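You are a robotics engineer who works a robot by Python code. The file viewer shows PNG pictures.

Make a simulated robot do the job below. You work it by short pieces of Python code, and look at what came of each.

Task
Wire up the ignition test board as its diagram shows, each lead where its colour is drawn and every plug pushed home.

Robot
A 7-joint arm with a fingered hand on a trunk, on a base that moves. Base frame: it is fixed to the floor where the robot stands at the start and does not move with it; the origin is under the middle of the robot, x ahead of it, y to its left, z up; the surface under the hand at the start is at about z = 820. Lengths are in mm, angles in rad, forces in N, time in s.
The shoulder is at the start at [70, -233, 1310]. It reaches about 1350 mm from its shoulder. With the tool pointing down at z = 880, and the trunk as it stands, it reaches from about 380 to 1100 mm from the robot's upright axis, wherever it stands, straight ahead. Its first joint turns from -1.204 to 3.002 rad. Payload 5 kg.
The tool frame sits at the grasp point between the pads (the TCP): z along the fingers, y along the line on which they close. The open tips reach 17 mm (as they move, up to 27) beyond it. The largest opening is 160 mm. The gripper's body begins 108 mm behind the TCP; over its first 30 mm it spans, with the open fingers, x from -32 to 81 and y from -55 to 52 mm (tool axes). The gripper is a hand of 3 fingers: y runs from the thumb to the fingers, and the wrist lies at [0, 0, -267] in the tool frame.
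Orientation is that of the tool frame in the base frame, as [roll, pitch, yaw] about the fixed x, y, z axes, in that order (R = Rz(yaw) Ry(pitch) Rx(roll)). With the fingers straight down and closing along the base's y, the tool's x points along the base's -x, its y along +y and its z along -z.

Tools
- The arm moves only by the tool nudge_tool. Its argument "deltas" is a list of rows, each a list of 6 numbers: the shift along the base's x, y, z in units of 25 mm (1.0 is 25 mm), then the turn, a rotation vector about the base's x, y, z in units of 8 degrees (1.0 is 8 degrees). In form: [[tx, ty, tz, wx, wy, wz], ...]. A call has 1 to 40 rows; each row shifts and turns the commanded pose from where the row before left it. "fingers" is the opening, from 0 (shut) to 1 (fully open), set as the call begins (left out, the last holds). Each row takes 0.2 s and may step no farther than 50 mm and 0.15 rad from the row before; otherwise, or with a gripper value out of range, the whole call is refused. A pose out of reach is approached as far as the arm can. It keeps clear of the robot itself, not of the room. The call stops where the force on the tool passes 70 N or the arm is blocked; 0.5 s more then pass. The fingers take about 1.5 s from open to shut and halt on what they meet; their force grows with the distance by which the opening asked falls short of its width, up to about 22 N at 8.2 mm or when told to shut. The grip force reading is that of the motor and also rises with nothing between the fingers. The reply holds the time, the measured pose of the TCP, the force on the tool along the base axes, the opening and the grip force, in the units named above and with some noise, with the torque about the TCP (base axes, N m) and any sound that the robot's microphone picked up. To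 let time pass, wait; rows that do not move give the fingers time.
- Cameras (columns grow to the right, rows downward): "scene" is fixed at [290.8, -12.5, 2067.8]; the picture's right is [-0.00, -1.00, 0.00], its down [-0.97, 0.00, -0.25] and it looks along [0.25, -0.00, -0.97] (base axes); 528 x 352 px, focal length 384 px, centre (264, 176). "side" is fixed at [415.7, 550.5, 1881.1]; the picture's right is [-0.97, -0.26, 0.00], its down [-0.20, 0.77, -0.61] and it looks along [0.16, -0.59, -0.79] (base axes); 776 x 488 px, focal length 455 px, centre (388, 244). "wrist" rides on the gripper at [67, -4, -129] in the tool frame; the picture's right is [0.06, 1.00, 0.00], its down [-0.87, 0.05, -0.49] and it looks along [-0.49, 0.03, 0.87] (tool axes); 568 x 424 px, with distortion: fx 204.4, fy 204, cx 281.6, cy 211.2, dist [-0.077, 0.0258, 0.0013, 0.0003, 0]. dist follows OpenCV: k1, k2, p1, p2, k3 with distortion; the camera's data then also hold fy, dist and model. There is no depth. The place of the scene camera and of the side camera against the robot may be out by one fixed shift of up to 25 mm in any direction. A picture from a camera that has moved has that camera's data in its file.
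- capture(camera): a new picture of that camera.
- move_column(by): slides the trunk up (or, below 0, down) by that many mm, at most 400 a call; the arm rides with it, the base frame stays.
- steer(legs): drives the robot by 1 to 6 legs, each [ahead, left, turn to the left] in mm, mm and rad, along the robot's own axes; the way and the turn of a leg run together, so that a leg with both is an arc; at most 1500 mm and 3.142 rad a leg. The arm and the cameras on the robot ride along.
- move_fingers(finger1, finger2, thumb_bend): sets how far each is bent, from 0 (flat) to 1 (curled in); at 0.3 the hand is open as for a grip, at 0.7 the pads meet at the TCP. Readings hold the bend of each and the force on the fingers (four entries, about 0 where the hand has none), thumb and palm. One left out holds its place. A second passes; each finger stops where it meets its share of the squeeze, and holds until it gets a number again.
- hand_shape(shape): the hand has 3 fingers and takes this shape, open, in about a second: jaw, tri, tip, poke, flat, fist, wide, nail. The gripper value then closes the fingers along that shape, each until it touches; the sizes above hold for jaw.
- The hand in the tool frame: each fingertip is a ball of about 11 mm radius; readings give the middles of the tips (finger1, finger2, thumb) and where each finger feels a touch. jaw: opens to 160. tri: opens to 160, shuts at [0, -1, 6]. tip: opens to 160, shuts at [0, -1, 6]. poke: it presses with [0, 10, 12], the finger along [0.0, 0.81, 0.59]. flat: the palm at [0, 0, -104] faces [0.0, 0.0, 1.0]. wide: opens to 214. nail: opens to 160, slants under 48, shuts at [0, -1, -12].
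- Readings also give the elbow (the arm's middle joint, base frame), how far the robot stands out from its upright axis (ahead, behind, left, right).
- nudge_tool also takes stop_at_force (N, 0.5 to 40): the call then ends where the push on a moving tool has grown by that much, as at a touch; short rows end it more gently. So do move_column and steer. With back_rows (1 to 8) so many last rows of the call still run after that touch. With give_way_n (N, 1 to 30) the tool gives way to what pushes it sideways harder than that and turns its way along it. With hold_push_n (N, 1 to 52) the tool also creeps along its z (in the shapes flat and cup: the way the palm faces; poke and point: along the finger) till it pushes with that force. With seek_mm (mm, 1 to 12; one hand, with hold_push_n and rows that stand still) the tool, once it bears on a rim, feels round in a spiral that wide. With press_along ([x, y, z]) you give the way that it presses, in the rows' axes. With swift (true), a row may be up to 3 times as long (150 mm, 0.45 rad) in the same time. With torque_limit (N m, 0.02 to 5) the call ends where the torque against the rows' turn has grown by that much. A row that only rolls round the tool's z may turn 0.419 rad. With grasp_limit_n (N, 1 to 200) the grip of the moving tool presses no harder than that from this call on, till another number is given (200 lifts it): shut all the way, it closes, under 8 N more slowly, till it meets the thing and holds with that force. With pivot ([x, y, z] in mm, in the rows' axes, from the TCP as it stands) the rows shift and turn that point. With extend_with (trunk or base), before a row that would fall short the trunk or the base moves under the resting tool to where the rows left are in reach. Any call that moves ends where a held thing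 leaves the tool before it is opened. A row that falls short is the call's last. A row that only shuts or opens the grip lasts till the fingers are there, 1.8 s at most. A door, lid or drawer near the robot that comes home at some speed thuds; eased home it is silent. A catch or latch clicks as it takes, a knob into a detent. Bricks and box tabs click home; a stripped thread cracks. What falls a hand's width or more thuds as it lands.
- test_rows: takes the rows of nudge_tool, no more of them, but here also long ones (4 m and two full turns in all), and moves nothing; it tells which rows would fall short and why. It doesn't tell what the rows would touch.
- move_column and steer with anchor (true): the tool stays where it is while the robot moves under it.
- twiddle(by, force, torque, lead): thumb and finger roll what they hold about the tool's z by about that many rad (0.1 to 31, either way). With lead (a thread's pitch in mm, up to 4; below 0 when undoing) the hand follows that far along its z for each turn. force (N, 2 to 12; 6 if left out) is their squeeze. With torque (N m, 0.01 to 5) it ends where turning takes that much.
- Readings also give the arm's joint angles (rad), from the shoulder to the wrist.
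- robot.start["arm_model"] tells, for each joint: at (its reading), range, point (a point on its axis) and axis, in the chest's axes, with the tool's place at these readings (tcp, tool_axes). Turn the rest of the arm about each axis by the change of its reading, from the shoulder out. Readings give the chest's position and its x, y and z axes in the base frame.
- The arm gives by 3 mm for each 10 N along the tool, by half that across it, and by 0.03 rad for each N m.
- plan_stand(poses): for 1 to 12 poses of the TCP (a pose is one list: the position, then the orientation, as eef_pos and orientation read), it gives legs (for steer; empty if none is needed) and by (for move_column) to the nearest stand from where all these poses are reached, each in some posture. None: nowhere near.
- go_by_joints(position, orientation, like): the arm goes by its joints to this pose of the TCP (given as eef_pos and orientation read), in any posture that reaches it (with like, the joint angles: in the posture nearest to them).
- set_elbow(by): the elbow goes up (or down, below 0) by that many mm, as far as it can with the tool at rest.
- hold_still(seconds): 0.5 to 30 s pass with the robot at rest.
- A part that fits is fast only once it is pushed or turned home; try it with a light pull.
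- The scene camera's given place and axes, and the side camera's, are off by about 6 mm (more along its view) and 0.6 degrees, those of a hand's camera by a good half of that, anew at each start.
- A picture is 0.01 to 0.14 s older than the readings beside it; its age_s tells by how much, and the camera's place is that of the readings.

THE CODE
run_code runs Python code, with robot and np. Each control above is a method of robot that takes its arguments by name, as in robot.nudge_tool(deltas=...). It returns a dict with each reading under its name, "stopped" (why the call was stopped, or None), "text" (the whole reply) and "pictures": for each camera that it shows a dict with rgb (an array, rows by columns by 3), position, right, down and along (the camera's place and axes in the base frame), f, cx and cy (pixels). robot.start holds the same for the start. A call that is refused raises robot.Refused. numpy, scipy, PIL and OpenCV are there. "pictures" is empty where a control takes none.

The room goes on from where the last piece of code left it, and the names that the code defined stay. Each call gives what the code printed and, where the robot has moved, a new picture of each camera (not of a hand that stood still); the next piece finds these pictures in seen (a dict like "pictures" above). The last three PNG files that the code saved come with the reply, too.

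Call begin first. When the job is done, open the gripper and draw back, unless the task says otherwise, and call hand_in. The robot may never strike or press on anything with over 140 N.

Request:
begin()

```text
The code runs in /workdir/runs/start0.
time_s: 0.0
eef_pos: [567.1, -282.1, 1330.1]
orientation: [3.14, 0.001, -3.141]
ft_force: [-0.5, 0.1, 0.0]
wrist_torque: [0.01, 0.02, 0.0]
width: 160.0
grasp_force: 0.1
shape: jaw
bend: [0.3, 0.3, 0.3]
finger forces: [0.0, 0.0, 0.0, 0.0, 0.0, 0.1]
fingertips: [[14.9, 89.7, 6.5], [-14.3, 89.6, 7.1], [-0.3, -91.6, 5.3]]
joint angles: [-0.197, 2.548, 0.572, 2.14, -1.051, 0.855, 1.211]
elbow: [193.9, -530.8, 1772.2]
trunk travel left (down, up): [-700.0, 240.0]
robot x, y, heading: [2.3, 3.7, -0.001]
stands out: [630.0, 280.0, 280.0, 634.0]
chest position: [4.5, -4.1, 1308.6]
chest axes: [[1.0, 0.0, -0.0026], [0.0, 1.0, 0.004], [0.0026, -0.004, 1.0]]
at 0 s; pictures: scene, wrist, side
```

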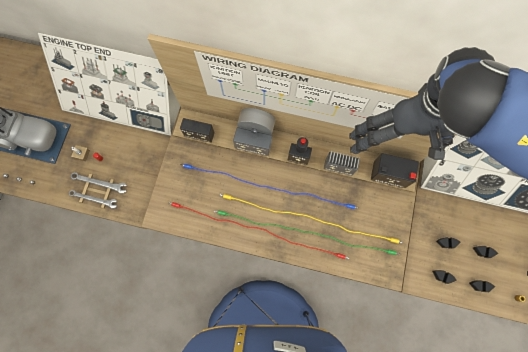

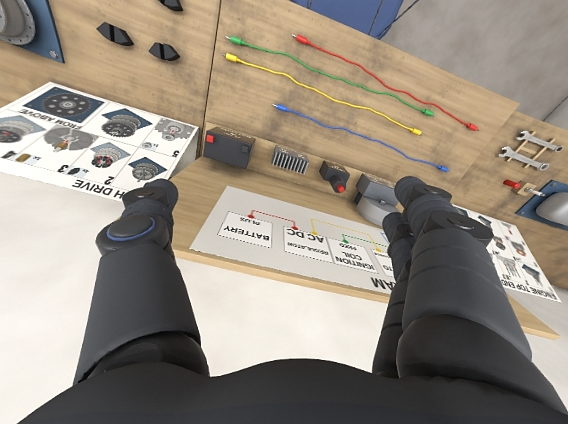

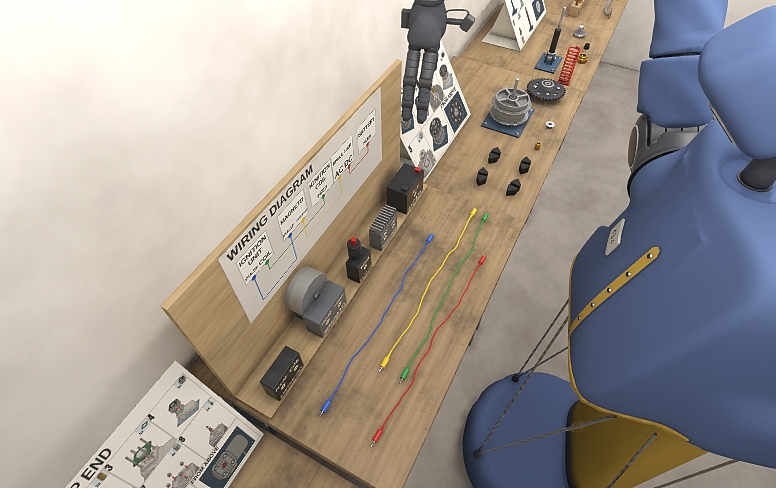

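```python
import numpy as np, cv2
from PIL import Image
s=robot.start
for k,v in s.items():
    if k not in('pictures',): print(k, v)
for c,p in s['pictures'].items():
    print(c,{k:v for k,v in p.items() if k!='rgb'})
def up(img,box,scale,name):
    x0,y0,x1,y1=box
    im=cv2.resize(img[y0:y1,x0:x1],None,fx=scale,fy=scale,interpolation=cv2.INTER_CUBIC)
    Image.fromarray(im).save(name)
up(s['pictures']['scene']['rgb'],(140,30,440,300),4,'a.png')
up(s['pictures']['side']['rgb'],(200,80,520,460),3,'b.png')
up(s['pictures']['wrist']['rgb'],(170,10,500,300),4,'c.png')
```

```text
stopped None
text time_s: 0.0
eef_pos: [567.1, -282.1, 1330.1]
orientation: [3.14, 0.001, -3.141]
ft_force: [-0.5, 0.1, 0.0]
wrist_torque: [0.01, 0.02, 0.0]
width: 160.0
grasp_force: 0.1
shape: jaw
bend: [0.3, 0.3, 0.3]
finger forces: [0.0, 0.0, 0.0, 0.0, 0.0, 0.1]
fingertips: [[14.9, 89.7, 6.5], [-14.3, 89.6, 7.1], [-0.3, -91.6, 5.3]]
joint angles: [-0.197, 2.548, 0.572, 2.14, -1.051, 0.855, 1.211]
elbow: [193.9, -530.8, 1772.2]
trunk travel left (down, up): [-700.0, 240.0]
robot x, y, heading: [2.3, 3.7, -0.001]
stands out: [630.0, 280.0, 280.0, 634.0]
chest position: [4.5, -4.1, 1308.6]
chest axes: [[1.0, 0.0, -0.0026], [0.0, 1.0, 0.004], [0.0026, -0.004, 1.0]]
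time_s 0.0
eef_pos [567.1, -282.1, 1330.1]
orientation [3.14, 0.001, -3.141]
ft_force [-0.5, 0.1, 0.0]
wrist_torque [0.01, 0.02, 0.0]
width 160.0
grasp_force 0.1
shape jaw
bend [0.3, 0.3, 0.3]
finger forces [0.0, 0.0, 0.0, 0.0, 0.0, 0.1]
fingertips [[14.9, 89.7, 6.5], [-14.3, 89.6, 7.1], [-0.3, -91.6, 5.3]]
joint angles [-0.197, 2.548, 0.572, 2.14, -1.051, 0.855, 1.211]
elbow [193.9, -530.8, 1772.2]
trunk travel left (down, up) [-700.0, 240.0]
robot x, y, heading [2.3, 3.7, -0.001]
stands out [630.0, 280.0, 280.0, 634.0]
chest position [4.5, -4.1, 1308.6]
chest axes [[1.0, 0.0, -0.0026], [0.0, 1.0, 0.004], [0.0026, -0.004, 1.0]]
arm_model {'at': [-0.19687, 2.5487, 0.57317, 2.13995, -1.05139, 0.85521, 1.21213], 'range': [[-1.15192, 2.96706], [-0.40143, 2.56563], [-2.56563, 2.56563], [0.03491, 2.51327], [-1.46608, 1.46608], [-2.00713, 2.00713], [-3.00197, 3.00197]], 'point': [[66.5, -140.1, 1.3], [66.5, -228.0, 1.6], [93.5, -321.6, 139.1], [189.7, -523.0, 464.9], [491.6, -243.6, 354.6], [558.4, -269.1, 293.3], [558.7, -269.5, 238.3]], 'axis': [[0.0, -1.0, 0.004], [-0.9812, 0.0008, 0.1931], [0.1601, -0.5556, 0.8159], [-0.4414, 0.699, 0.5626], [0.6107, -0.2253, 0.7591], [0.3516, 0.9361, -0.005], [0.0046, -0.0071, -1.0]], 'slides': [False, False, False, False, False, False, False], 'tcp': [559.7, -271.0, 26.5], 'tool_axes': [[-1.0, 0.0006, -0.0046], [0.0006, 1.0, -0.0071], [0.0046, -0.0071, -1.0]]}
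scene {'position': array([ 290.8,  -12.5, 2067.8]), 'right': array([-0.001, -1.   ,  0.   ]), 'down': array([-0.9685,  0.001 , -0.2492]), 'along': array([ 2.492e-01, -3.000e-04, -9.685e-01]), 'f': 384.2, 'cx': 264.0, 'cy': 176.0, 'age_s': 0.037}
wrist {'position': array([ 499.9, -285. , 1460.3]), 'right': array([-6.32e-02,  9.98e-01,  2.00e-04]), 'down': array([0.8696, 0.055 , 0.4906]), 'along': array([ 0.4896,  0.0312, -0.8713]), 'f': 204.4, 'cx': 281.6, 'cy': 211.2, 'fy': 204.0, 'dist': array([-0.077 ,  0.0258,  0.0013,  0.0003,  0.    ]), 'model': 'radial', 'age_s': 0.03}
side {'position': array([ 415.7,  550.5, 1881.1]), 'right': array([-0.9664, -0.2569,  0.    ]), 'down': array([-0.2041,  0.7678, -0.6073]), 'along': array([ 0.156 , -0.5869, -0.7945]), 'f': 455.0, 'cx': 388.0, 'cy': 244.0, 'age_s': 0.031}
at 0 s; pictures: a.png, b.png, c.png
```

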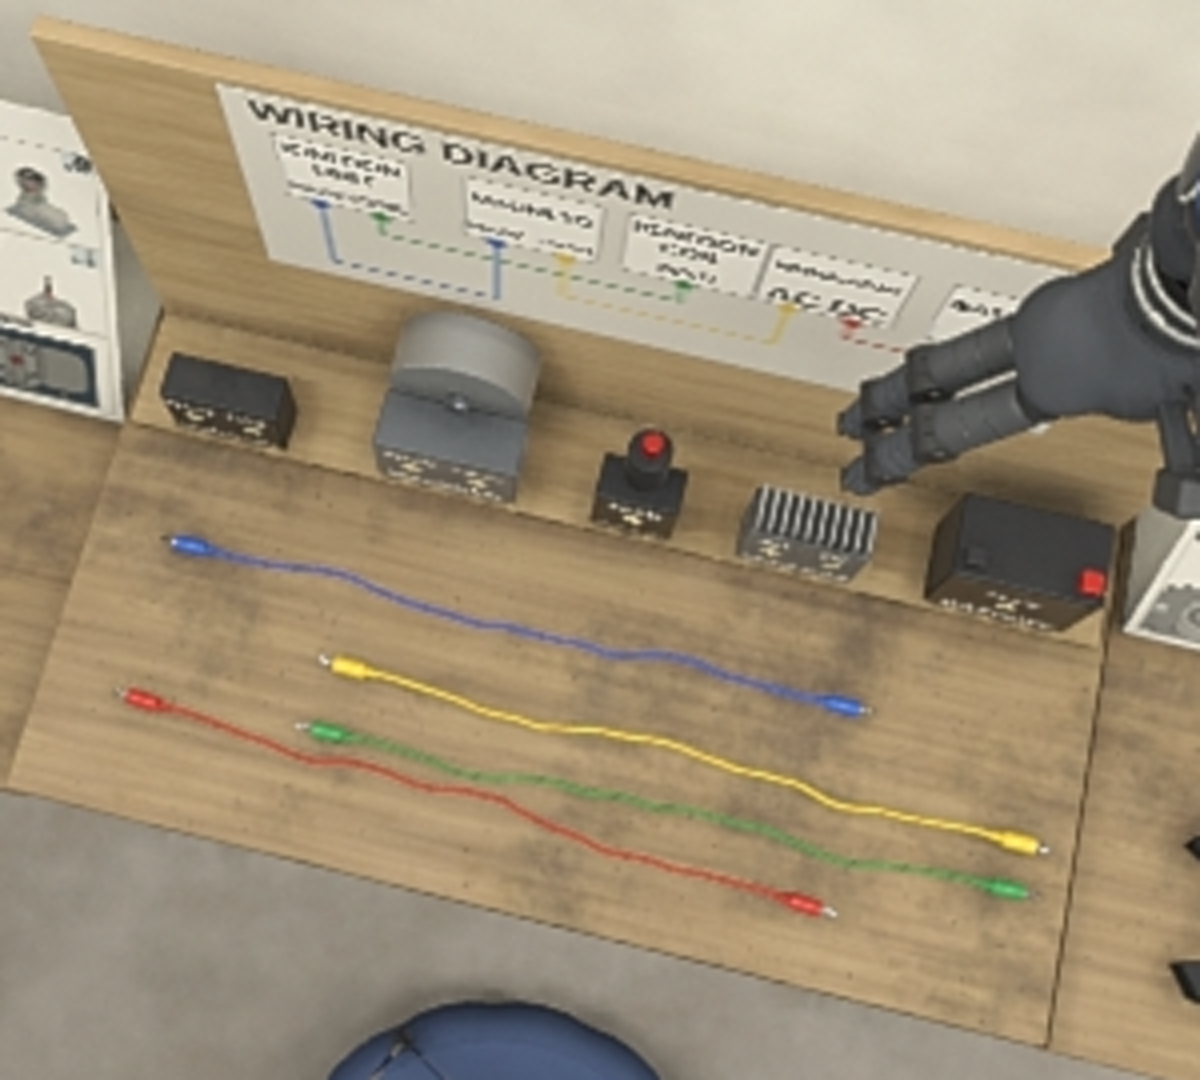

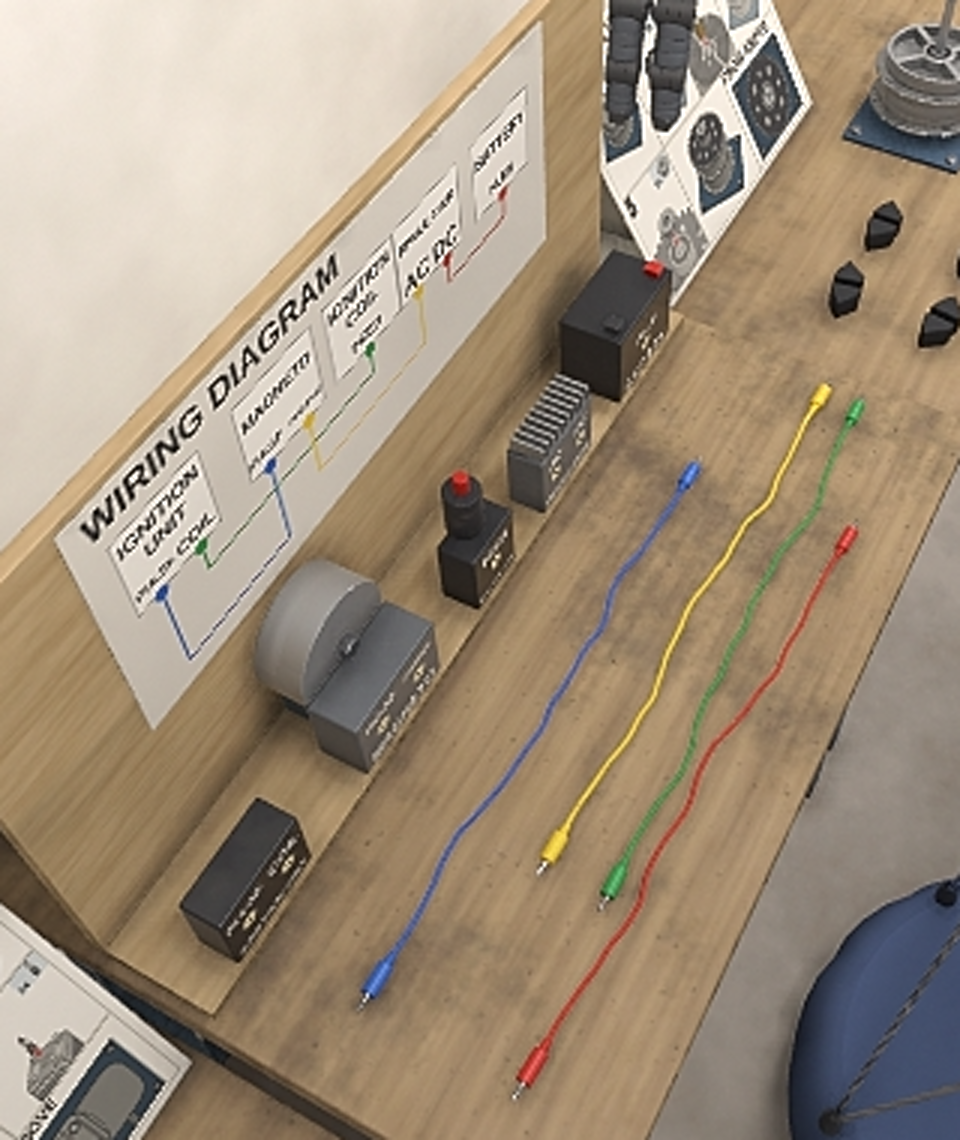

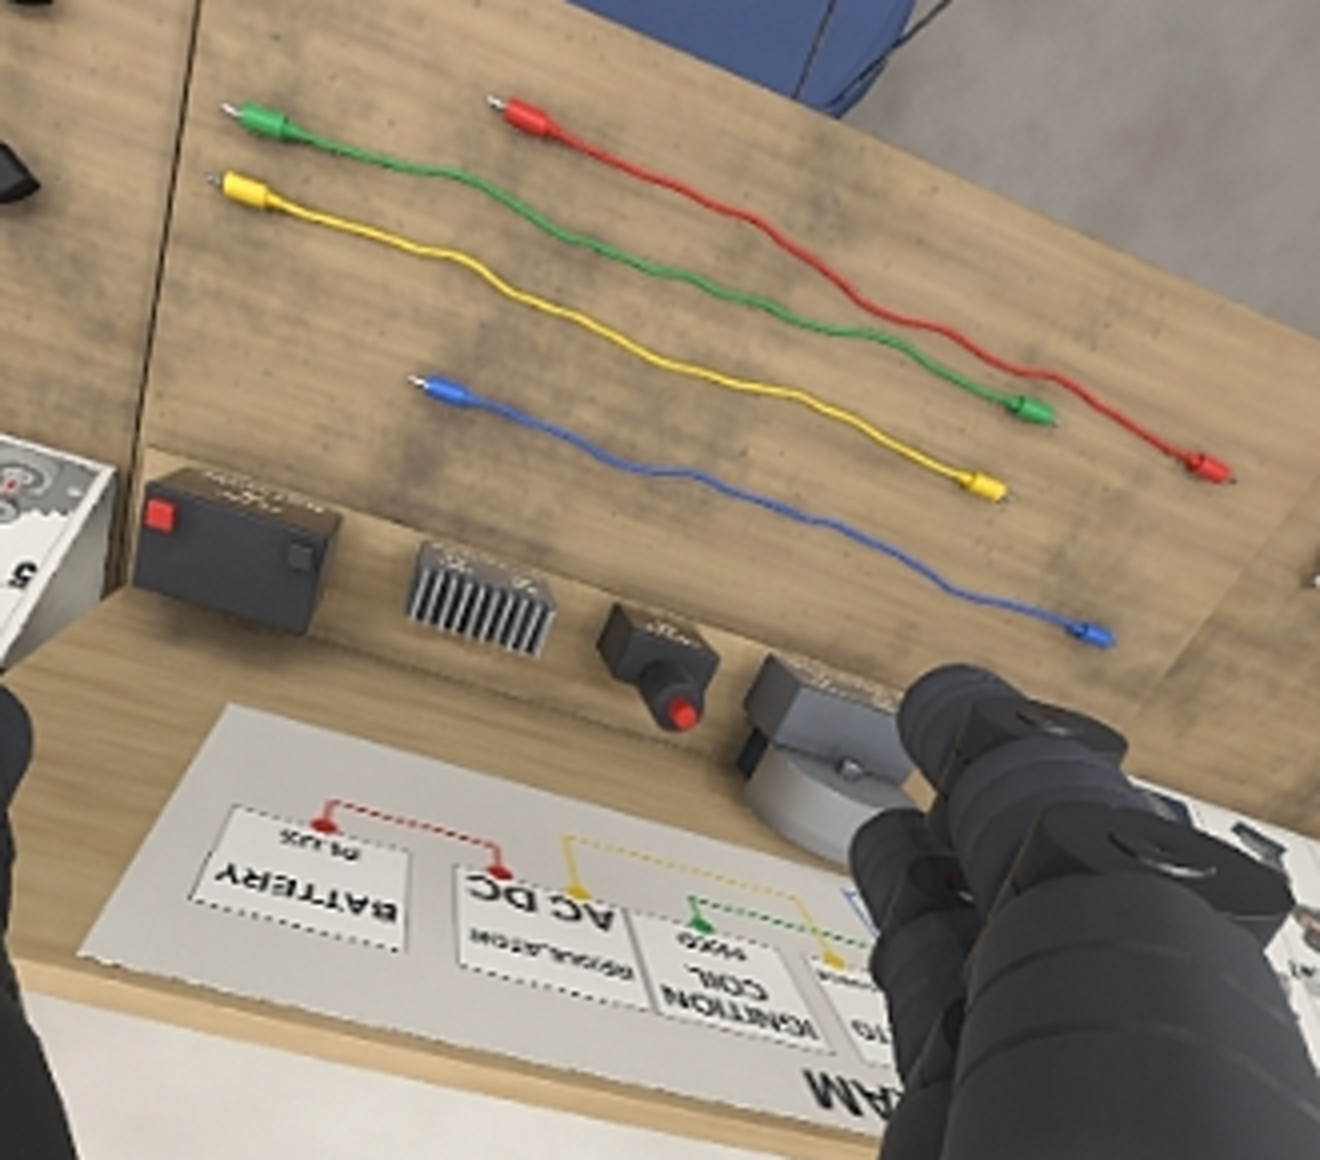

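```python
from scipy.spatial.transform import Rotation as Rot
import pickle
def ray(p,u,v):
    if 'dist' in p:
        K=np.array([[p['f'],0,p['cx']],[0,p['fy'],p['cy']],[0,0,1]])
        x,y=cv2.undistortPointsIter(np.array([[[u,v]]],float),K,np.array(p['dist']),None,None,(3,100,1e-9))[0,0]
    else:
        x=(u-p['cx'])/p['f'];y=(v-p['cy'])/p['f']
    d=np.array(p['along'])+x*np.array(p['right'])+y*np.array(p['down'])
    return np.array(p['position'],float),d/np.linalg.norm(d)
def proj(p,X):
    X=np.atleast_2d(np.array(X,float))-np.array(p['position'])
    c=np.stack([X@p['right'],X@p['down'],X@p['along']],1)
    if 'dist' in p:
        K=np.array([[p['f'],0,p['cx']],[0,p['fy'],p['cy']],[0,0,1]])
        return cv2.projectPoints(c,np.zeros(3),np.zeros(3),K,np.array(p['dist']))[0][:,0]
    return np.stack([p['cx']+p['f']*c[:,0]/c[:,2],p['cy']+p['f']*c[:,1]/c[:,2]],1)
def onz(p,u,v,z):
    o,d=ray(p,u,v);return o+d*(z-o[2])/d[2]
def tri(obs):
    A=np.zeros((3,3));b=np.zeros(3);rs=[]
    for p,u,v in obs:
        o,d=ray(p,u,v);M=np.eye(3)-np.outer(d,d);A+=M;b+=M@o;rs.append((o,M))
    X=np.linalg.solve(A,b)
    return X,[round(float(np.linalg.norm(M@(X-o))),1) for o,M in rs]
P0=s['pictures']
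np.set_printoptions(precision=1,suppress=True,linewidth=160)
def sc(u,v): return (P0['scene'],140+(u+.5)/4-.5,30+(v+.5)/4-.5)
def sd(u,v): return (P0['side'],200+(u+.5)/3-.5,80+(v+.5)/3-.5)
def wr(u,v): return (P0['wrist'],170+(u+.5)/4-.5,10+(v+.5)/4-.5)
pts={'blueL':[sc(188,545),sd(377,980),wr(1095,635)],
'blueR':[sc(845,706),sd(690,476),wr(445,390)],
'yelL':[sc(348,667),sd(554,847),wr(987,486)],
'yelR':[sc(1020,843),sd(821,397),wr(245,189)],
'grL':[sc(326,732),sd(614,882),wr(1036,411)],
'grR':[sc(1010,890),sd(856,412),wr(263,121)],
'redL':[sc(143,699),sd(533,1068),wr(1212,467)],
'redR':[sc(805,905),sd(847,541),wr(526,117)],
'coiltop':[sc(653,441),sd(461,480),wr(684,715)],
'batred':[sc(1093,580),sd(653,268),wr(159,515)],
'ign1':[sc(200,418),sd(250,919)],
'ign2':[sc(254,431),sd(289,862)],
'mag1':[sc(415,466),sd(385,723)],
'mag2':[sc(478,482),sd(420,671)],
'coil':[sc(634,517),sd(496,564)],
'reg1':[sc(770,551),sd(557,469)],
'reg2':[sc(826,565),sd(577,438)],
'bat':[sc(1005,607),sd(647,338)],
'boardTL':[sc(35,30),],
}
for k,o in pts.items():
    if len(o)>1: print(k,*tri(o))
for u,v in[(10,788),(1047,1045),(1100,645),(135,425),(163,315)]:
    print(onz(*sc(u,v),820))
```

```text
blueL [649.  255.3 824.9] [8.2, 8.6, 10.9]
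blueR [ 513.9 -291.9  814.7] [8.4, 3.6, 9.4]
yelL [544.4 118.5 826.2] [8.8, 7.1, 10.3]
yelR [ 401.4 -430.7  809.9] [5.8, 1.3, 6.8]
grL [490.4 135.2 827.1] [9.0, 7.0, 10.6]
grR [ 363.8 -418.1  811.4] [6.5, 1.6, 7.6]
redL [516.3 286.8 826. ] [9.1, 8.9, 10.3]
redR [ 352.  -250.7  816.2] [7.7, 2.8, 8.4]
coiltop [ 689.8 -122.7  966.8] [8.6, 7.3, 9.3]
batred [ 596.5 -472.5  908.5] [5.7, 2.4, 7.4]
ign1 [755.5 241.9 828.4] [2.4, 2.4]
ign2 [740.5 193.7 837.7] [2.3, 2.3]
mag1 [708.4  56.9 837.7] [2.9, 2.9]
mag2 [693.7   3.6 842.2] [2.0, 2.0]
coil [ 664.6 -127.   834.3] [2.7, 2.7]
reg1 [ 633.1 -237.1  850.3] [0.1, 0.1]
reg2 [ 624.1 -284.1  844.1] [1.3, 1.3]
bat [ 586.  -425.7  853.4] [1.2, 1.2]
[442.7 382.6 820. ]
[ 242.1 -440.3  820. ]
[ 560.4 -513.   820. ]
[755.  299.3 820. ]
[857.4 280.6 820. ]
at 0 s; pictures: none, as the robot has not moved
```

```python
def show(r,keys=('eef_pos','orientation','ft_force','wrist_torque','width','grasp_force','finger forces','fingertips','joint angles','elbow','stopped')):
    print({k:r.get(k) for k in keys})
last=s
r=robot.hand_shape(shape='nail'); print(r['text'])
for f in (0.3,0.15,0.07):
    r=robot.nudge_tool(deltas=[[0]*6]*6,fingers=f); show(r,('width','bend','fingertips'))
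p=robot.capture(camera='wrist')['pictures']['wrist']; Image.fromarray(p['rgb']).resize((1136,848)).save('a.png')
r=robot.hand_shape(shape='tip')
for f in (0.3,0.15,0.07):
    r=robot.nudge_tool(deltas=[[0]*6]*6,fingers=f); show(r,('width','bend','fingertips'))
p=robot.capture(camera='wrist')['pictures']['wrist']; Image.fromarray(p['rgb']).resize((1136,848)).save('b.png')
r=robot.hand_shape(shape='tri')
for f in (0.3,0.15,0.07):
    r=robot.nudge_tool(deltas=[[0]*6]*6,fingers=f); show(r,('width','bend','fingertips'))
p=robot.capture(camera='wrist')['pictures']['wrist']; Image.fromarray(p['rgb']).resize((1136,848)).save('c.png')
print(r.keys())
```

```text
time_s: 0.9
eef_pos: [566.9, -281.9, 1330.3]
orientation: [3.14, 0.0, -3.141]
ft_force: [-0.8, -0.4, -0.1]
wrist_torque: [0.02, -0.01, 0.0]
width: 160.0
grasp_force: 0.0
shape: nail
bend: [0.3, 0.3, 0.3]
finger forces: [0.1, 0.0, 0.1, 0.1, 0.0, 0.1]
fingertips: [[14.9, 89.7, 6.5], [-14.3, 89.6, 7.1], [-0.3, -91.6, 5.3]]
joint angles: [-0.197, 2.548, 0.572, 2.14, -1.051, 0.857, 1.211]
elbow: [193.9, -530.8, 1772.2]
trunk travel left (down, up): [-700.0, 240.0]
robot x, y, heading: [2.3, 3.7, -0.001]
stands out: [630.0, 280.0, 280.0, 634.0]
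chest position: [4.4, -4.1, 1308.6]
chest axes: [[1.0, 0.0, -0.0026], [0.0, 1.0, 0.004], [0.0026, -0.004, 1.0]]
{'width': 48.4, 'bend': [0.62, 0.62, 0.46], 'fingertips': [[14.8, 35.2, -12.3], [-15.4, 35.0, -12.4], [-0.1, -36.6, -13.1]]}
{'width': 24.4, 'bend': [0.69, 0.69, 0.54], 'fingertips': [[15.3, 22.4, -11.6], [-14.8, 22.6, -12.1], [-0.1, -23.8, -12.6]]}
{'width': 10.7, 'bend': [0.72, 0.72, 0.58], 'fingertips': [[15.2, 16.2, -12.1], [-15.3, 15.7, -11.6], [0.2, -18.5, -12.8]]}
{'width': 47.7, 'bend': [0.58, 0.58, 0.58], 'fingertips': [[14.9, 34.9, 6.2], [-15.3, 34.8, 6.4], [0.2, -35.8, 5.4]]}
{'width': 24.5, 'bend': [0.64, 0.64, 0.64], 'fingertips': [[14.7, 22.1, 5.7], [-14.7, 22.6, 5.7], [0.0, -23.8, 4.9]]}
{'width': 10.4, 'bend': [0.67, 0.67, 0.67], 'fingertips': [[14.8, 16.3, 7.1], [-15.3, 15.4, 7.6], [-0.6, -17.3, 5.1]]}
{'width': 47.2, 'bend': [0.58, 0.58, 0.58], 'fingertips': [[14.5, 34.2, 5.2], [-13.9, 34.2, 6.4], [0.5, -35.2, 5.2]]}
{'width': 22.8, 'bend': [0.64, 0.64, 0.64], 'fingertips': [[14.8, 23.0, 7.0], [-14.6, 22.4, 7.8], [0.3, -23.3, 4.9]]}
{'width': 13.0, 'bend': [0.67, 0.67, 0.67], 'fingertips': [[15.0, 15.8, 5.6], [-15.5, 14.9, 5.6], [1.0, -18.3, 4.6]]}
dict_keys(['stopped', 'text', 'time_s', 'eef_pos', 'orientation', 'ft_force', 'mean force', 'wrist_torque', 'width', 'grasp_force', 'shape', 'bend', 'finger forces', 'fingertips', 'joint angles', 'elbow', "joints allow a turn about the tool's z of", 'trunk travel left (down, up)', 'robot x, y, heading', 'stands out', 'chest position', 'chest axes', 'pictures'])
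at 26 s; pictures: scene, wrist, side, a.png, b.png, c.png
```

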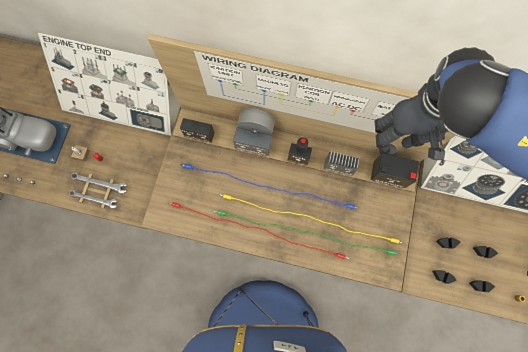

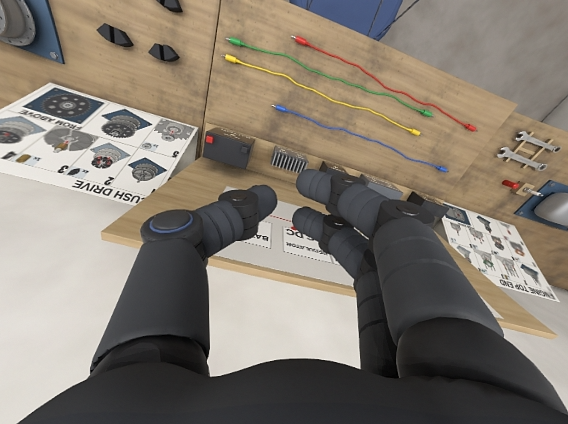

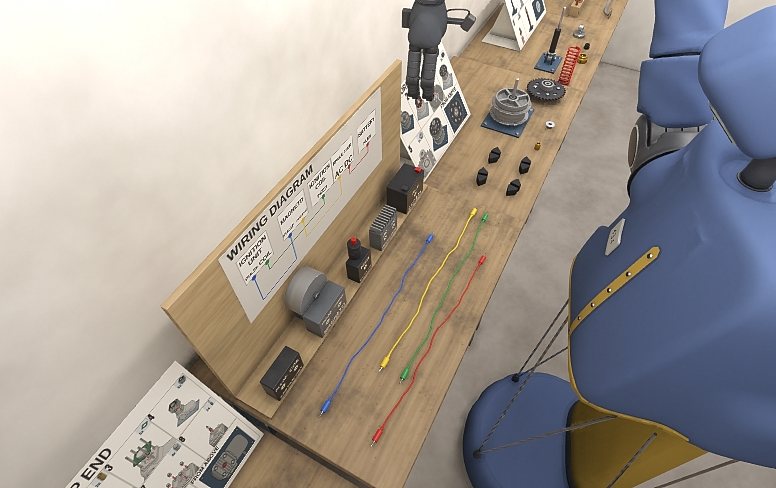

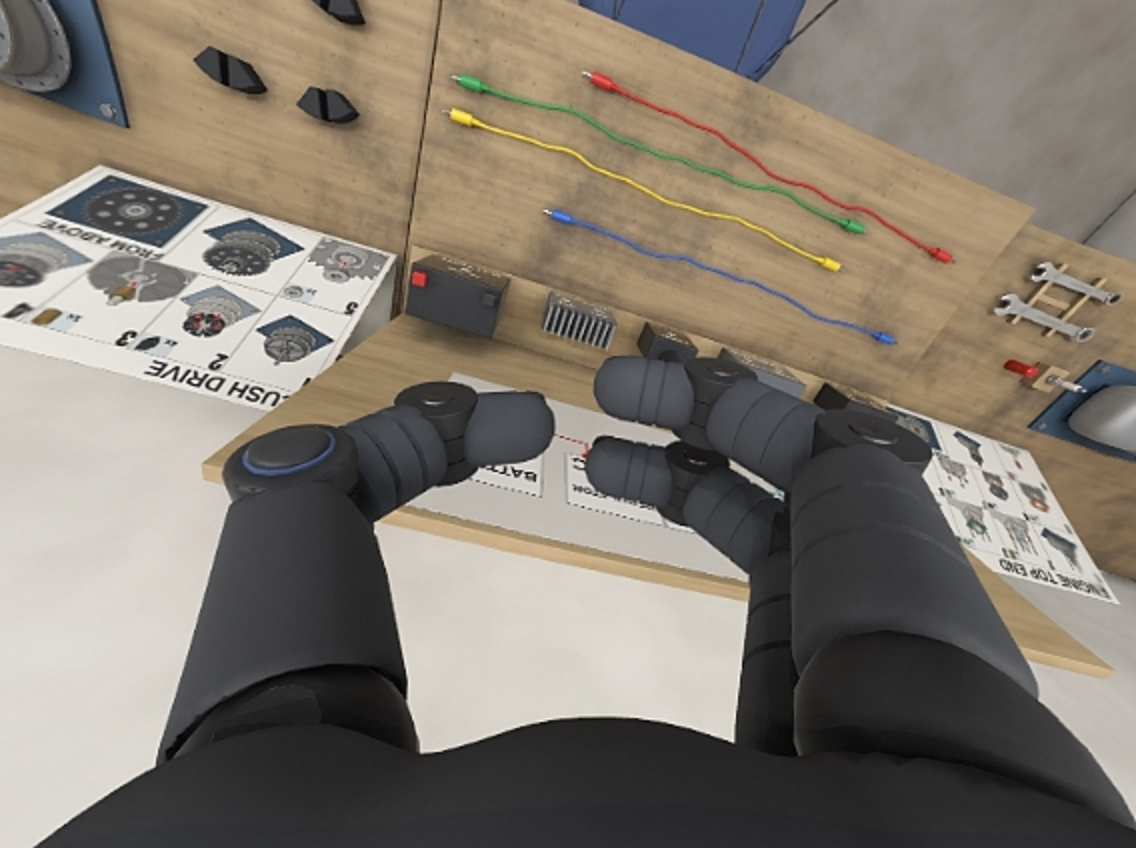

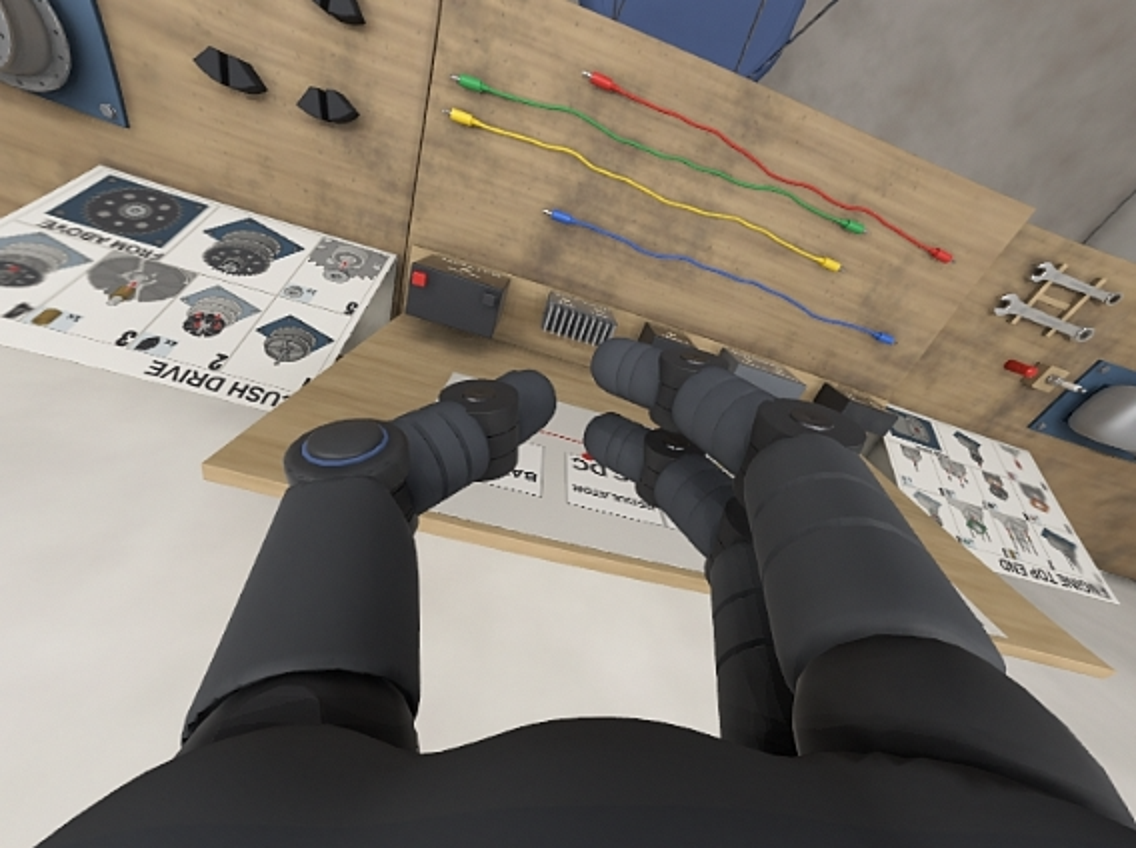

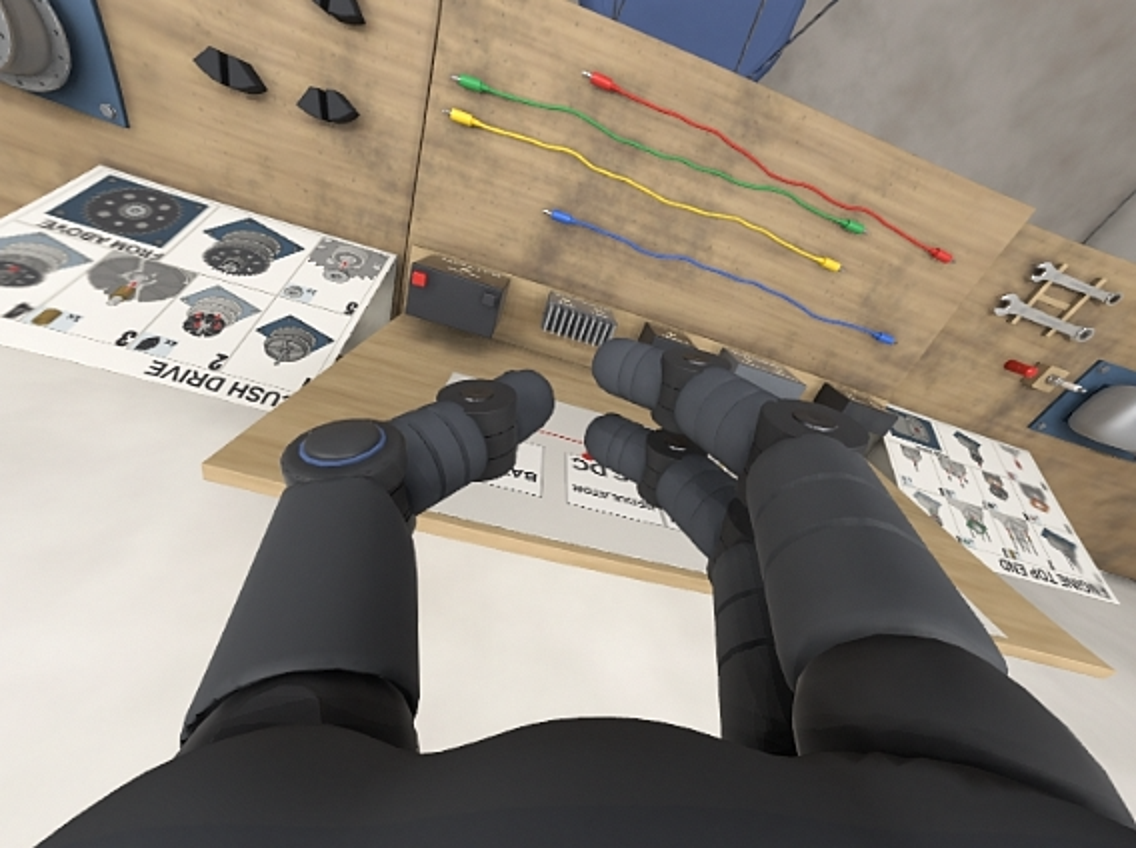

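```python
ANG=np.radians(-13.7)
N=np.array([np.cos(ANG),np.sin(ANG),0]);T=np.array([-np.sin(ANG),np.cos(ANG),0]);Z=np.array([0,0,1.])
def B(n,t,z): return n*N+t*T+z*Z
def toB(X): X=np.array(X); return np.array([X@N,X@T,X@Z]).T
def Rof(yaw,lean=0,roll=0):
    # yaw (deg) of plug direction against N; lean (deg): fingers lean toward the plug direction; roll about that direction
    a=ANG+np.radians(yaw);d=np.array([np.cos(a),np.sin(a),0]);l=np.array([-np.sin(a),np.cos(a),0]);th=np.radians(lean)
    R=np.stack([-np.cos(th)*d-np.sin(th)*Z,l,-np.cos(th)*Z+np.sin(th)*d],1)
    return Rot.from_rotvec(d*np.radians(roll)).as_matrix()@R
def Rr(r): return Rot.from_euler('xyz',r['orientation']).as_matrix()
last=r
def rows_to(p0,R0,p1,R1,step=30,astep=0.1):
    dp=np.array(p1)-p0;w=Rot.from_matrix(R1@R0.T).as_rotvec()
    n=int(max(1,np.ceil(np.linalg.norm(dp)/step),np.ceil(np.linalg.norm(w)/astep)))
    return [list(map(float,np.r_[dp/n/25,w/n/np.radians(8)]))]*n
def nud(rows,**kw):
    global last
    last=robot.nudge_tool(deltas=rows,**kw)
    if last['stopped']: print('STOPPED:',last['stopped'])
    return last
def cur(): return np.array(last['eef_pos']),Rr(last)
def go(p,R=None,step=30,astep=0.1,**kw):
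    p0,R0=cur()
    if R is None:R=R0
    rows=rows_to(p0,R0,p,R,step,astep)
    for i in range(0,len(rows),40):
        r=nud(rows[i:i+40],**kw)
        if r['stopped']:break
    return r
def st(r=None):
    r=r or last
    print('B',toB(r['eef_pos']),'F',toB(r.get('mean force') or r['ft_force']),'w',r['width'],'g',r['grasp_force'],'ff',r['finger forces'][:6],'q',r['joint angles'],'elb',toB(r['elbow']))
def test(p,R,frm=None):
    p0,R0=cur()
    return robot.test_rows(deltas=rows_to(p0,R0,p,R,50,0.15))['text']
pics={}
def cap(name,cam='wrist'):
    rr=robot.capture(camera=cam);p=rr['pictures'][cam];p['tcp']=np.array(last['eef_pos']);p['R']=Rr(last);p['tips']=last['fingertips'];pics[name]=p;return p
def save(p,name,box=None,scale=2,rot=False):
    im=p['rgb']
    if box: im=im[box[1]:box[3],box[0]:box[2]]
    im=cv2.resize(im,None,fx=scale,fy=scale,interpolation=cv2.INTER_CUBIC)
    if rot: im=im[::-1,::-1]
    Image.fromarray(np.ascontiguousarray(im)).save(name)
for k,o in pts.items():
    if len(o)>1: print(k,toB(tri(o)[0]))
print(toB(last['eef_pos']))
last=robot.hand_shape(shape='jaw')
print(test(B(560,-200,1000),Rof(0,25)))
print(test(B(600,420,860),Rof(0,25)))
```

```text
blueL [570.1 401.8 824.9]
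blueR [ 568.4 -161.9  814.7]
yelL [500.8 244.  826.2]
yelR [ 492.  -323.4  809.9]
grL [444.4 247.5 827.1]
grR [ 452.5 -320.   811.4]
redL [433.7 400.9 826. ]
redR [ 401.4 -160.2  816.2]
coiltop [699.2  44.2 966.8]
batred [ 691.5 -317.8  908.5]
ign1 [676.8 414.  828.4]
ign2 [673.5 363.5 837.7]
mag1 [674.8 223.  837.7]
mag2 [673.1 167.8 842.2]
coil [675.7  34.  834.3]
reg1 [671.2 -80.4 850.3]
reg2 [ 673.7 -128.2  844.1]
bat [ 670.2 -274.8  853.4]
[ 616.  -138.2 1332.8]
would fall short: row 4, 5, 6, 7 (row 4: joint 4 at its end (1 is at the shoulder); short by 6.0 mm and 0.017 rad; the last pose is in reach with the trunk moved by 200.0 mm; with extend_with the robot looks for a place from which the rows are in reach)
fingertips at the last pose, as now bent (base frame): [[507.0, -241.0, 985.0], [533.0, -248.0, 998.0], [477.0, -415.0, 994.0]]
would fall short: row 6, 7, 8, 9, 10, 11, 12, 13, 14, 15 (row 6: joint 2, 5 at its end (1 is at the shoulder); short by 38.0 mm and 0.035 rad; another posture of the arm reaches the last pose; with extend_with the robot looks for a place from which the rows are in reach)
fingertips at the last pose, as now bent (base frame): [[693.0, 352.0, 846.0], [719.0, 345.0, 858.0], [663.0, 178.0, 854.0]]
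at 27 s; pictures: scene, wrist, side
```

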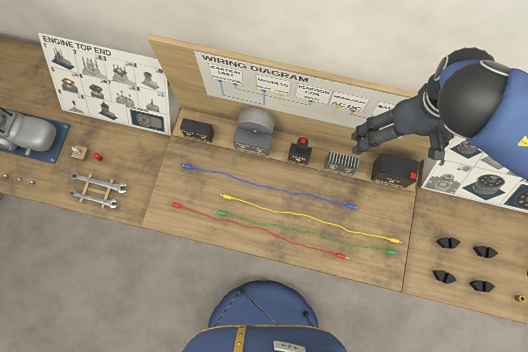

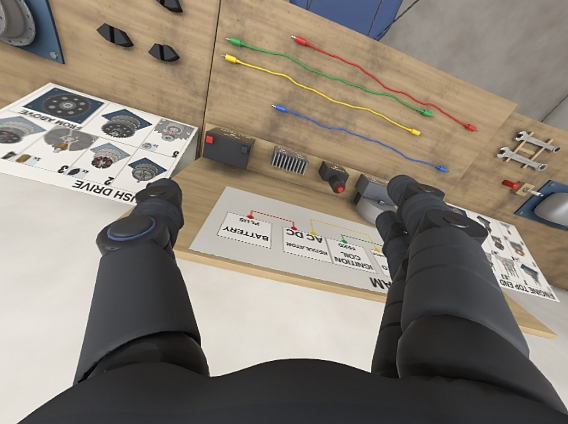

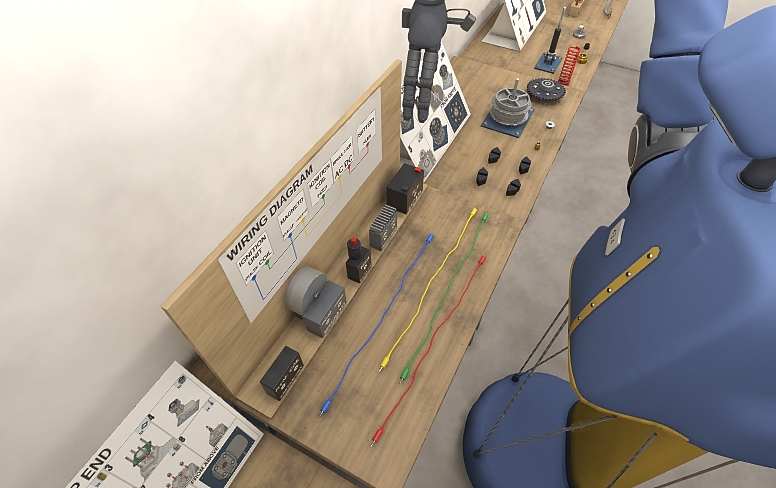

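```python
from scipy.optimize import least_squares
am=s['arm_model'];q0=np.array(am['at']);rng=np.array(am['range']);ap=np.array(am['point']);aa=np.array(am['axis']);aa/=np.linalg.norm(aa,axis=1)[:,None]
tcp0=np.array(am['tcp']);Rt0=np.array(am['tool_axes']).T
def fk(q):
    R=np.eye(3);t=np.zeros(3);js=[]
    for i in range(7):
        js.append(R@ap[i]+t)
        Ri=Rot.from_rotvec(aa[i]*(q[i]-q0[i])).as_matrix()
        t=R@(ap[i]-Ri@ap[i])+t;R=R@Ri
    return R@tcp0+t,R@Rt0,js
def ik(p,R,chest,head,qi,wm=0.02):
    Rc=Rot.from_euler('z',head).as_matrix();pc=Rc.T@(p-chest);Rcc=Rc.T@R
    mid=rng.mean(1);half=(rng[:,1]-rng[:,0])/2
    def f(q):
        a,b,_=fk(q)
        return np.r_[(a-pc)/100,Rot.from_matrix(b@Rcc.T).as_rotvec()*3,wm*((q-mid)/half)**3]
    o=least_squares(f,np.clip(qi,rng[:,0]+1e-3,rng[:,1]-1e-3),bounds=(rng[:,0],rng[:,1]),max_nfev=60)
    q=o.x;return q,np.linalg.norm(o.fun[:6]),np.min(np.minimum(q-rng[:,0],rng[:,1]-q))
import time
t0=time.time()
np.set_printoptions(precision=2)
for (bn,bt,dz) in[(0,0,200),(-200,100,0),(-200,200,150),(-100,200,200)]:
  print('stand',bn,bt,dz)
  ch=B(bn,bt,1308.6+dz)
  for nm,p,yaw in[('bL',(570,400,830),90),('rL',(433,400,830),90),('yR',(495,-323,830),-90),('rR',(400,-160,830),-90),('s1',(650,414,850),0),('s8',(650,-275,850),0)]:
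    for lean in(0,35):
      q,e,m=ik(B(*p),Rof(yaw,lean),ch,ANG,np.array([0.3,1.5,0.3,1.8,0,0.8,1.0-np.radians(yaw)]))
      print(nm,lean,q,round(e,3),round(m,2))
print(time.time()-t0)
```

```text
stand 0 0 200
bL 0 [-1.15  2.57  0.76  2.29 -0.32 -0.08 -0.08] 5.089 0.0
bL 35 [ 0.88  0.07 -1.5   1.47 -0.83 -0.44 -0.59] 0.0 0.47
rL 0 [-1.15  2.57  0.74  2.41 -0.31 -0.12 -0.03] 5.109 0.0
rL 35 [ 0.73  0.09 -1.5   1.69 -0.85 -0.67 -0.54] 0.0 0.49
yR 0 [ 1.1   1.03 -1.77  2.06 -1.12 -0.49  2.52] 0.0 0.34
yR 35 [-1.15  2.57  0.26  2.25 -0.7  -0.32  2.9 ] 1.813 0.0
rR 0 [ 1.01  0.74 -1.77  2.22 -1.33 -0.68  3.  ] 0.002 0.0
rR 35 [ 0.04  0.56 -0.95  2.13  0.   -2.01  0.93] 0.64 0.0
s1 0 [-1.15  2.57  0.79  2.23 -0.32 -0.06  1.48] 5.137 0.0
s1 35 [ 0.64 -0.17 -1.4   1.35 -0.14 -1.52 -0.02] 0.0 0.23
s8 0 [ 1.33  0.8  -1.91  1.81 -1.1  -0.27  0.96] 0.0 0.37
s8 35 [ 0.24  0.92 -0.81  2.06 -0.53 -1.05  0.03] 0.0 0.46
stand -200 100 0
bL 0 [-1.15  2.57  0.93  2.09 -0.48  0.03 -0.1 ] 3.591 0.0
bL 35 [-1.15  2.57  0.82  2.07 -0.16  0.06 -0.08] 2.978 0.0
rL 0 [-1.15  2.57  0.94  2.23 -0.5  -0.   -0.01] 3.367 0.0
rL 35 [-1.15  2.57  0.81  2.22 -0.17 -0.01 -0.06] 2.714 0.0
yR 0 [-1.08  2.35  0.5   1.87 -0.81  0.14  2.51] 0.0 0.07
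yR 35 [-1.15  2.57  0.56  1.94 -1.19 -0.13  2.78] 0.467 0.0
rR 0 [-1.15  2.46  0.66  2.14 -0.86 -0.04  2.87] 0.0 0.0
rR 35 [-1.15  2.57  0.73  2.18 -1.22 -0.09  3.  ] 1.057 0.0
s1 0 [-1.15  2.57  0.95  2.01 -0.47  0.06  1.43] 3.815 0.0
s1 35 [-1.15  2.57  0.91  2.1  -0.37 -0.33  1.18] 3.679 0.0
s8 0 [-1.15  2.57  0.53  1.55 -0.75  0.36  0.95] 0.105 0.0
s8 35 [ 0.94  1.01 -1.06  1.85 -1.05 -0.68  0.48] 0.001 0.41
stand -200 200 150
bL 0 [-1.15  2.57  0.72  2.08 -0.38 -0.02 -0.2 ] 3.652 0.0
bL 35 [ 0.98  0.29 -1.32  1.36 -1.   -0.16 -0.78] 0.001 0.47
rL 0 [ 1.45 -0.02 -2.02  1.54 -1.12 -0.1  -0.01] 0.0 0.34
rL 35 [ 1.    0.4  -1.51  1.7  -0.86 -0.27 -0.56] 0.0 0.61
yR 0 [-1.15  2.57 -0.01  1.74 -0.19  0.17  2.57] 0.347 0.0
yR 35 [-1.15  2.57  0.2   1.87 -0.73 -0.19  2.64] 1.046 0.0
rR 0 [-1.15  2.57  0.17  2.02 -0.33 -0.07  2.69] 0.408 0.0
rR 35 [-1.15  2.57  0.35  2.11 -0.83 -0.25  2.85] 1.391 0.0
s1 0 [-1.15  2.57  0.75  2.01 -0.38  0.01  1.34] 3.842 0.0
s1 35 [-1.15  2.57  0.7   2.09 -0.27 -0.34  1.12] 3.745 0.0
s8 0 [ 1.39  0.79 -1.83  1.21 -1.16  0.02  0.44] 0.0 0.3
s8 35 [ 0.54  0.99 -0.77  1.63 -0.75 -0.62  0.01] 0.0 0.72
stand -100 200 200
bL 0 [ 1.35 -0.03 -1.98  1.37 -1.13 -0.14 -0.16] 0.0 0.33
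bL 35 [ 0.96  0.36 -1.5   1.55 -0.83 -0.22 -0.68] 0.0 0.64
rL 0 [ 0.11 -0.13 -0.7   1.74 -0.08 -1.9  -2.35] 0.0 0.1
rL 35 [ 0.82  0.43 -1.48  1.81 -0.82 -0.44 -0.62] 0.0 0.64
yR 0 [-1.15  2.41 -0.    1.88 -0.23  0.    2.45] 0.538 0.0
yR 35 [ 1.43  0.77 -2.28  1.75 -1.35 -0.55  2.72] 0.0 0.12
rR 0 [ 1.07  1.09 -1.72  2.04 -1.11 -0.46  2.43] 0.0 0.35
rR 35 [-0.02  0.61 -0.57  2.04  0.   -2.01  0.58] 0.058 0.0
s1 0 [-1.15  2.57  0.69  2.1  -0.35 -0.03  1.37] 3.88 0.0
s1 35 [ 0.65  0.12 -1.18  1.54 -0.57 -1.42  0.18] 0.0 0.52
s8 0 [ 1.31  0.92 -1.82  1.45 -1.09 -0.1   0.52] 0.0 0.37
s8 35 [ 0.33  1.08 -0.76  1.78 -0.57 -0.64 -0.02] 0.0 0.74
4.279927730560303
at 27 s; pictures: none, as the robot has not moved
```

```python
last=robot.move_column(by=150); st()
last=robot.steer(legs=[[-150,0,0],[0,0,float(ANG)]]); st(); print(last['text'])
def chest(): return np.array(last['chest position']), last['robot x, y, heading'][2]
ch,hd=chest()
for tgt,ln in[((480,-150,1250),20),((480,-150,1150),30),((560,-200,950),30)]:
    print(ik(B(*tgt),Rof(0,ln),ch,hd,np.array([0.5,0.9,-0.9,2,-0.5,-0.8,0])))
```

```text
B [ 616.18 -139.54 1481.  ] F [ 0.66  0.26 -0.5 ] w 159.6 g 0.1 ff [0.0, 0.0, 0.1, 0.1, 0.1, 0.2] q [-0.195, 2.55, 0.576, 2.142, -1.051, 0.859, 1.216] elb [ 312.59 -469.94 1923.7 ]
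B [ 419.03 -320.06 1481.6 ] F [-0.12  0.9   0.5 ] w 159.6 g 0.1 ff [0.0, 0.0, 0.0, 0.0, 0.1, 0.0] q [-0.192, 2.548, 0.576, 2.142, -1.051, 0.859, 1.216] elb [  44.99 -566.67 1921.  ]
time_s: 31.7
eef_pos: [331.3, -410.2, 1481.6]
orientation: [3.139, 0.001, 2.897]
ft_force: [0.1, 0.9, 0.5]
wrist_torque: [0.0, 0.02, 0.01]
width: 159.6
grasp_force: 0.1
shape: jaw
bend: [0.3, 0.3, 0.29]
finger forces: [0.0, 0.0, 0.0, 0.0, 0.1, 0.0]
fingertips: [[15.2, 91.8, 6.7], [-14.9, 90.5, 6.1], [-0.3, -91.8, 5.4]]
joint angles: [-0.192, 2.548, 0.576, 2.142, -1.051, 0.859, 1.216]
elbow: [-90.5, -561.2, 1921.0]
trunk travel left (down, up): [-850.0, 90.0]
robot x, y, heading: [-147.5, 1.4, -0.247]
stands out: [627.0, 280.0, 280.0, 635.0]
chest position: [-146.2, -7.4, 1460.5]
chest axes: [[0.9701, -0.2425, -0.0021], [0.2425, 0.9701, 0.0043], [0.0009, -0.0047, 1.0]]
(array([ 2.25,  0.55, -2.06,  2.35, -1.14, -0.01,  1.72]), np.float64(0.00016342635303737645), np.float64(0.16334288506471983))
(array([ 2.09,  0.46, -2.17,  2.43, -1.14, -0.45,  1.86]), np.float64(0.0002438969540293506), np.float64(0.08461556022497962))
(array([ 1.49,  0.7 , -1.93,  2.12, -1.1 , -0.78,  1.31]), np.float64(0.00014471729855597691), np.float64(0.362843384494941))
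at 32 s; pictures: scene, wrist, side
```

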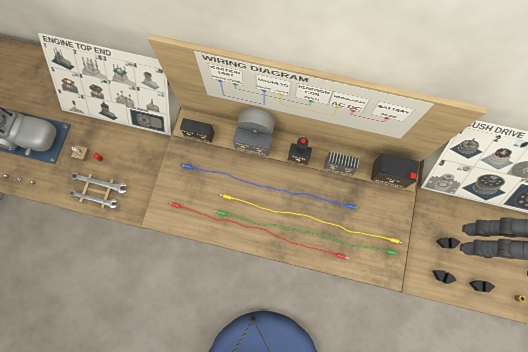

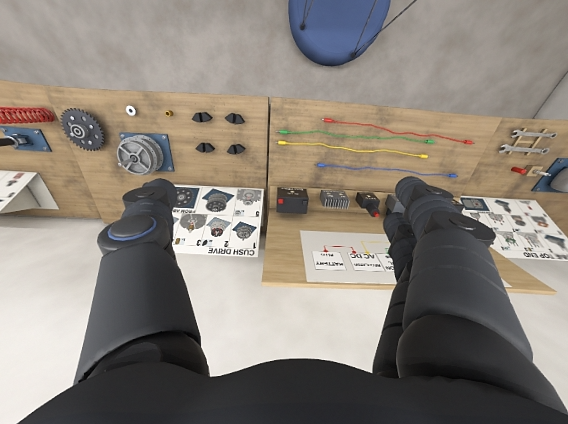

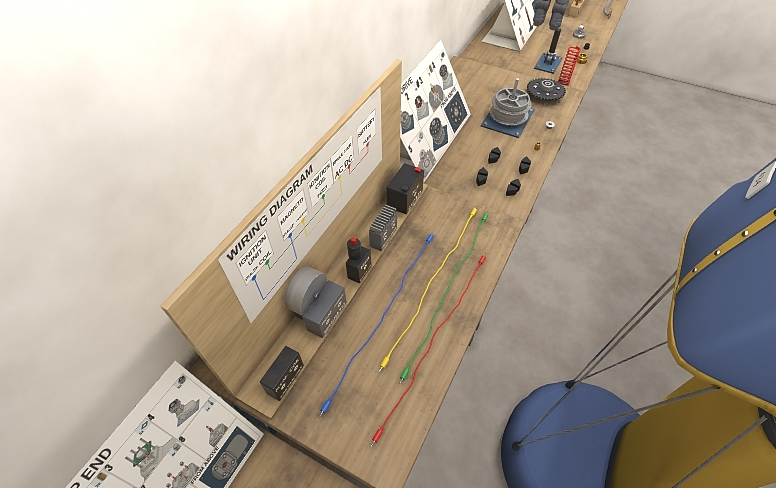

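```python
def eul(R): return [float(a) for a in Rot.from_matrix(R).as_euler('xyz')]
tg=B(450,-150,1130);Rg=Rof(0,20)
q,e,m=ik(tg,Rg,*chest(),np.array([1.2,0.9,-1.6,2,-0.9,-0.6,1]));print(q,e,m)
try:
    last=robot.go_by_joints(position=[float(a) for a in tg],orientation=eul(Rg),like=[float(a) for a in q]); st(); print(last['stopped'])
except robot.Refused as ex: print(ex)
```

```text
[ 2.05  0.5  -2.13  2.4  -1.13 -0.27  1.8 ] 0.00020806159466300333 0.11048244340940849
it found no way there; nothing moved
at 32 s; pictures: scene, wrist, side
```

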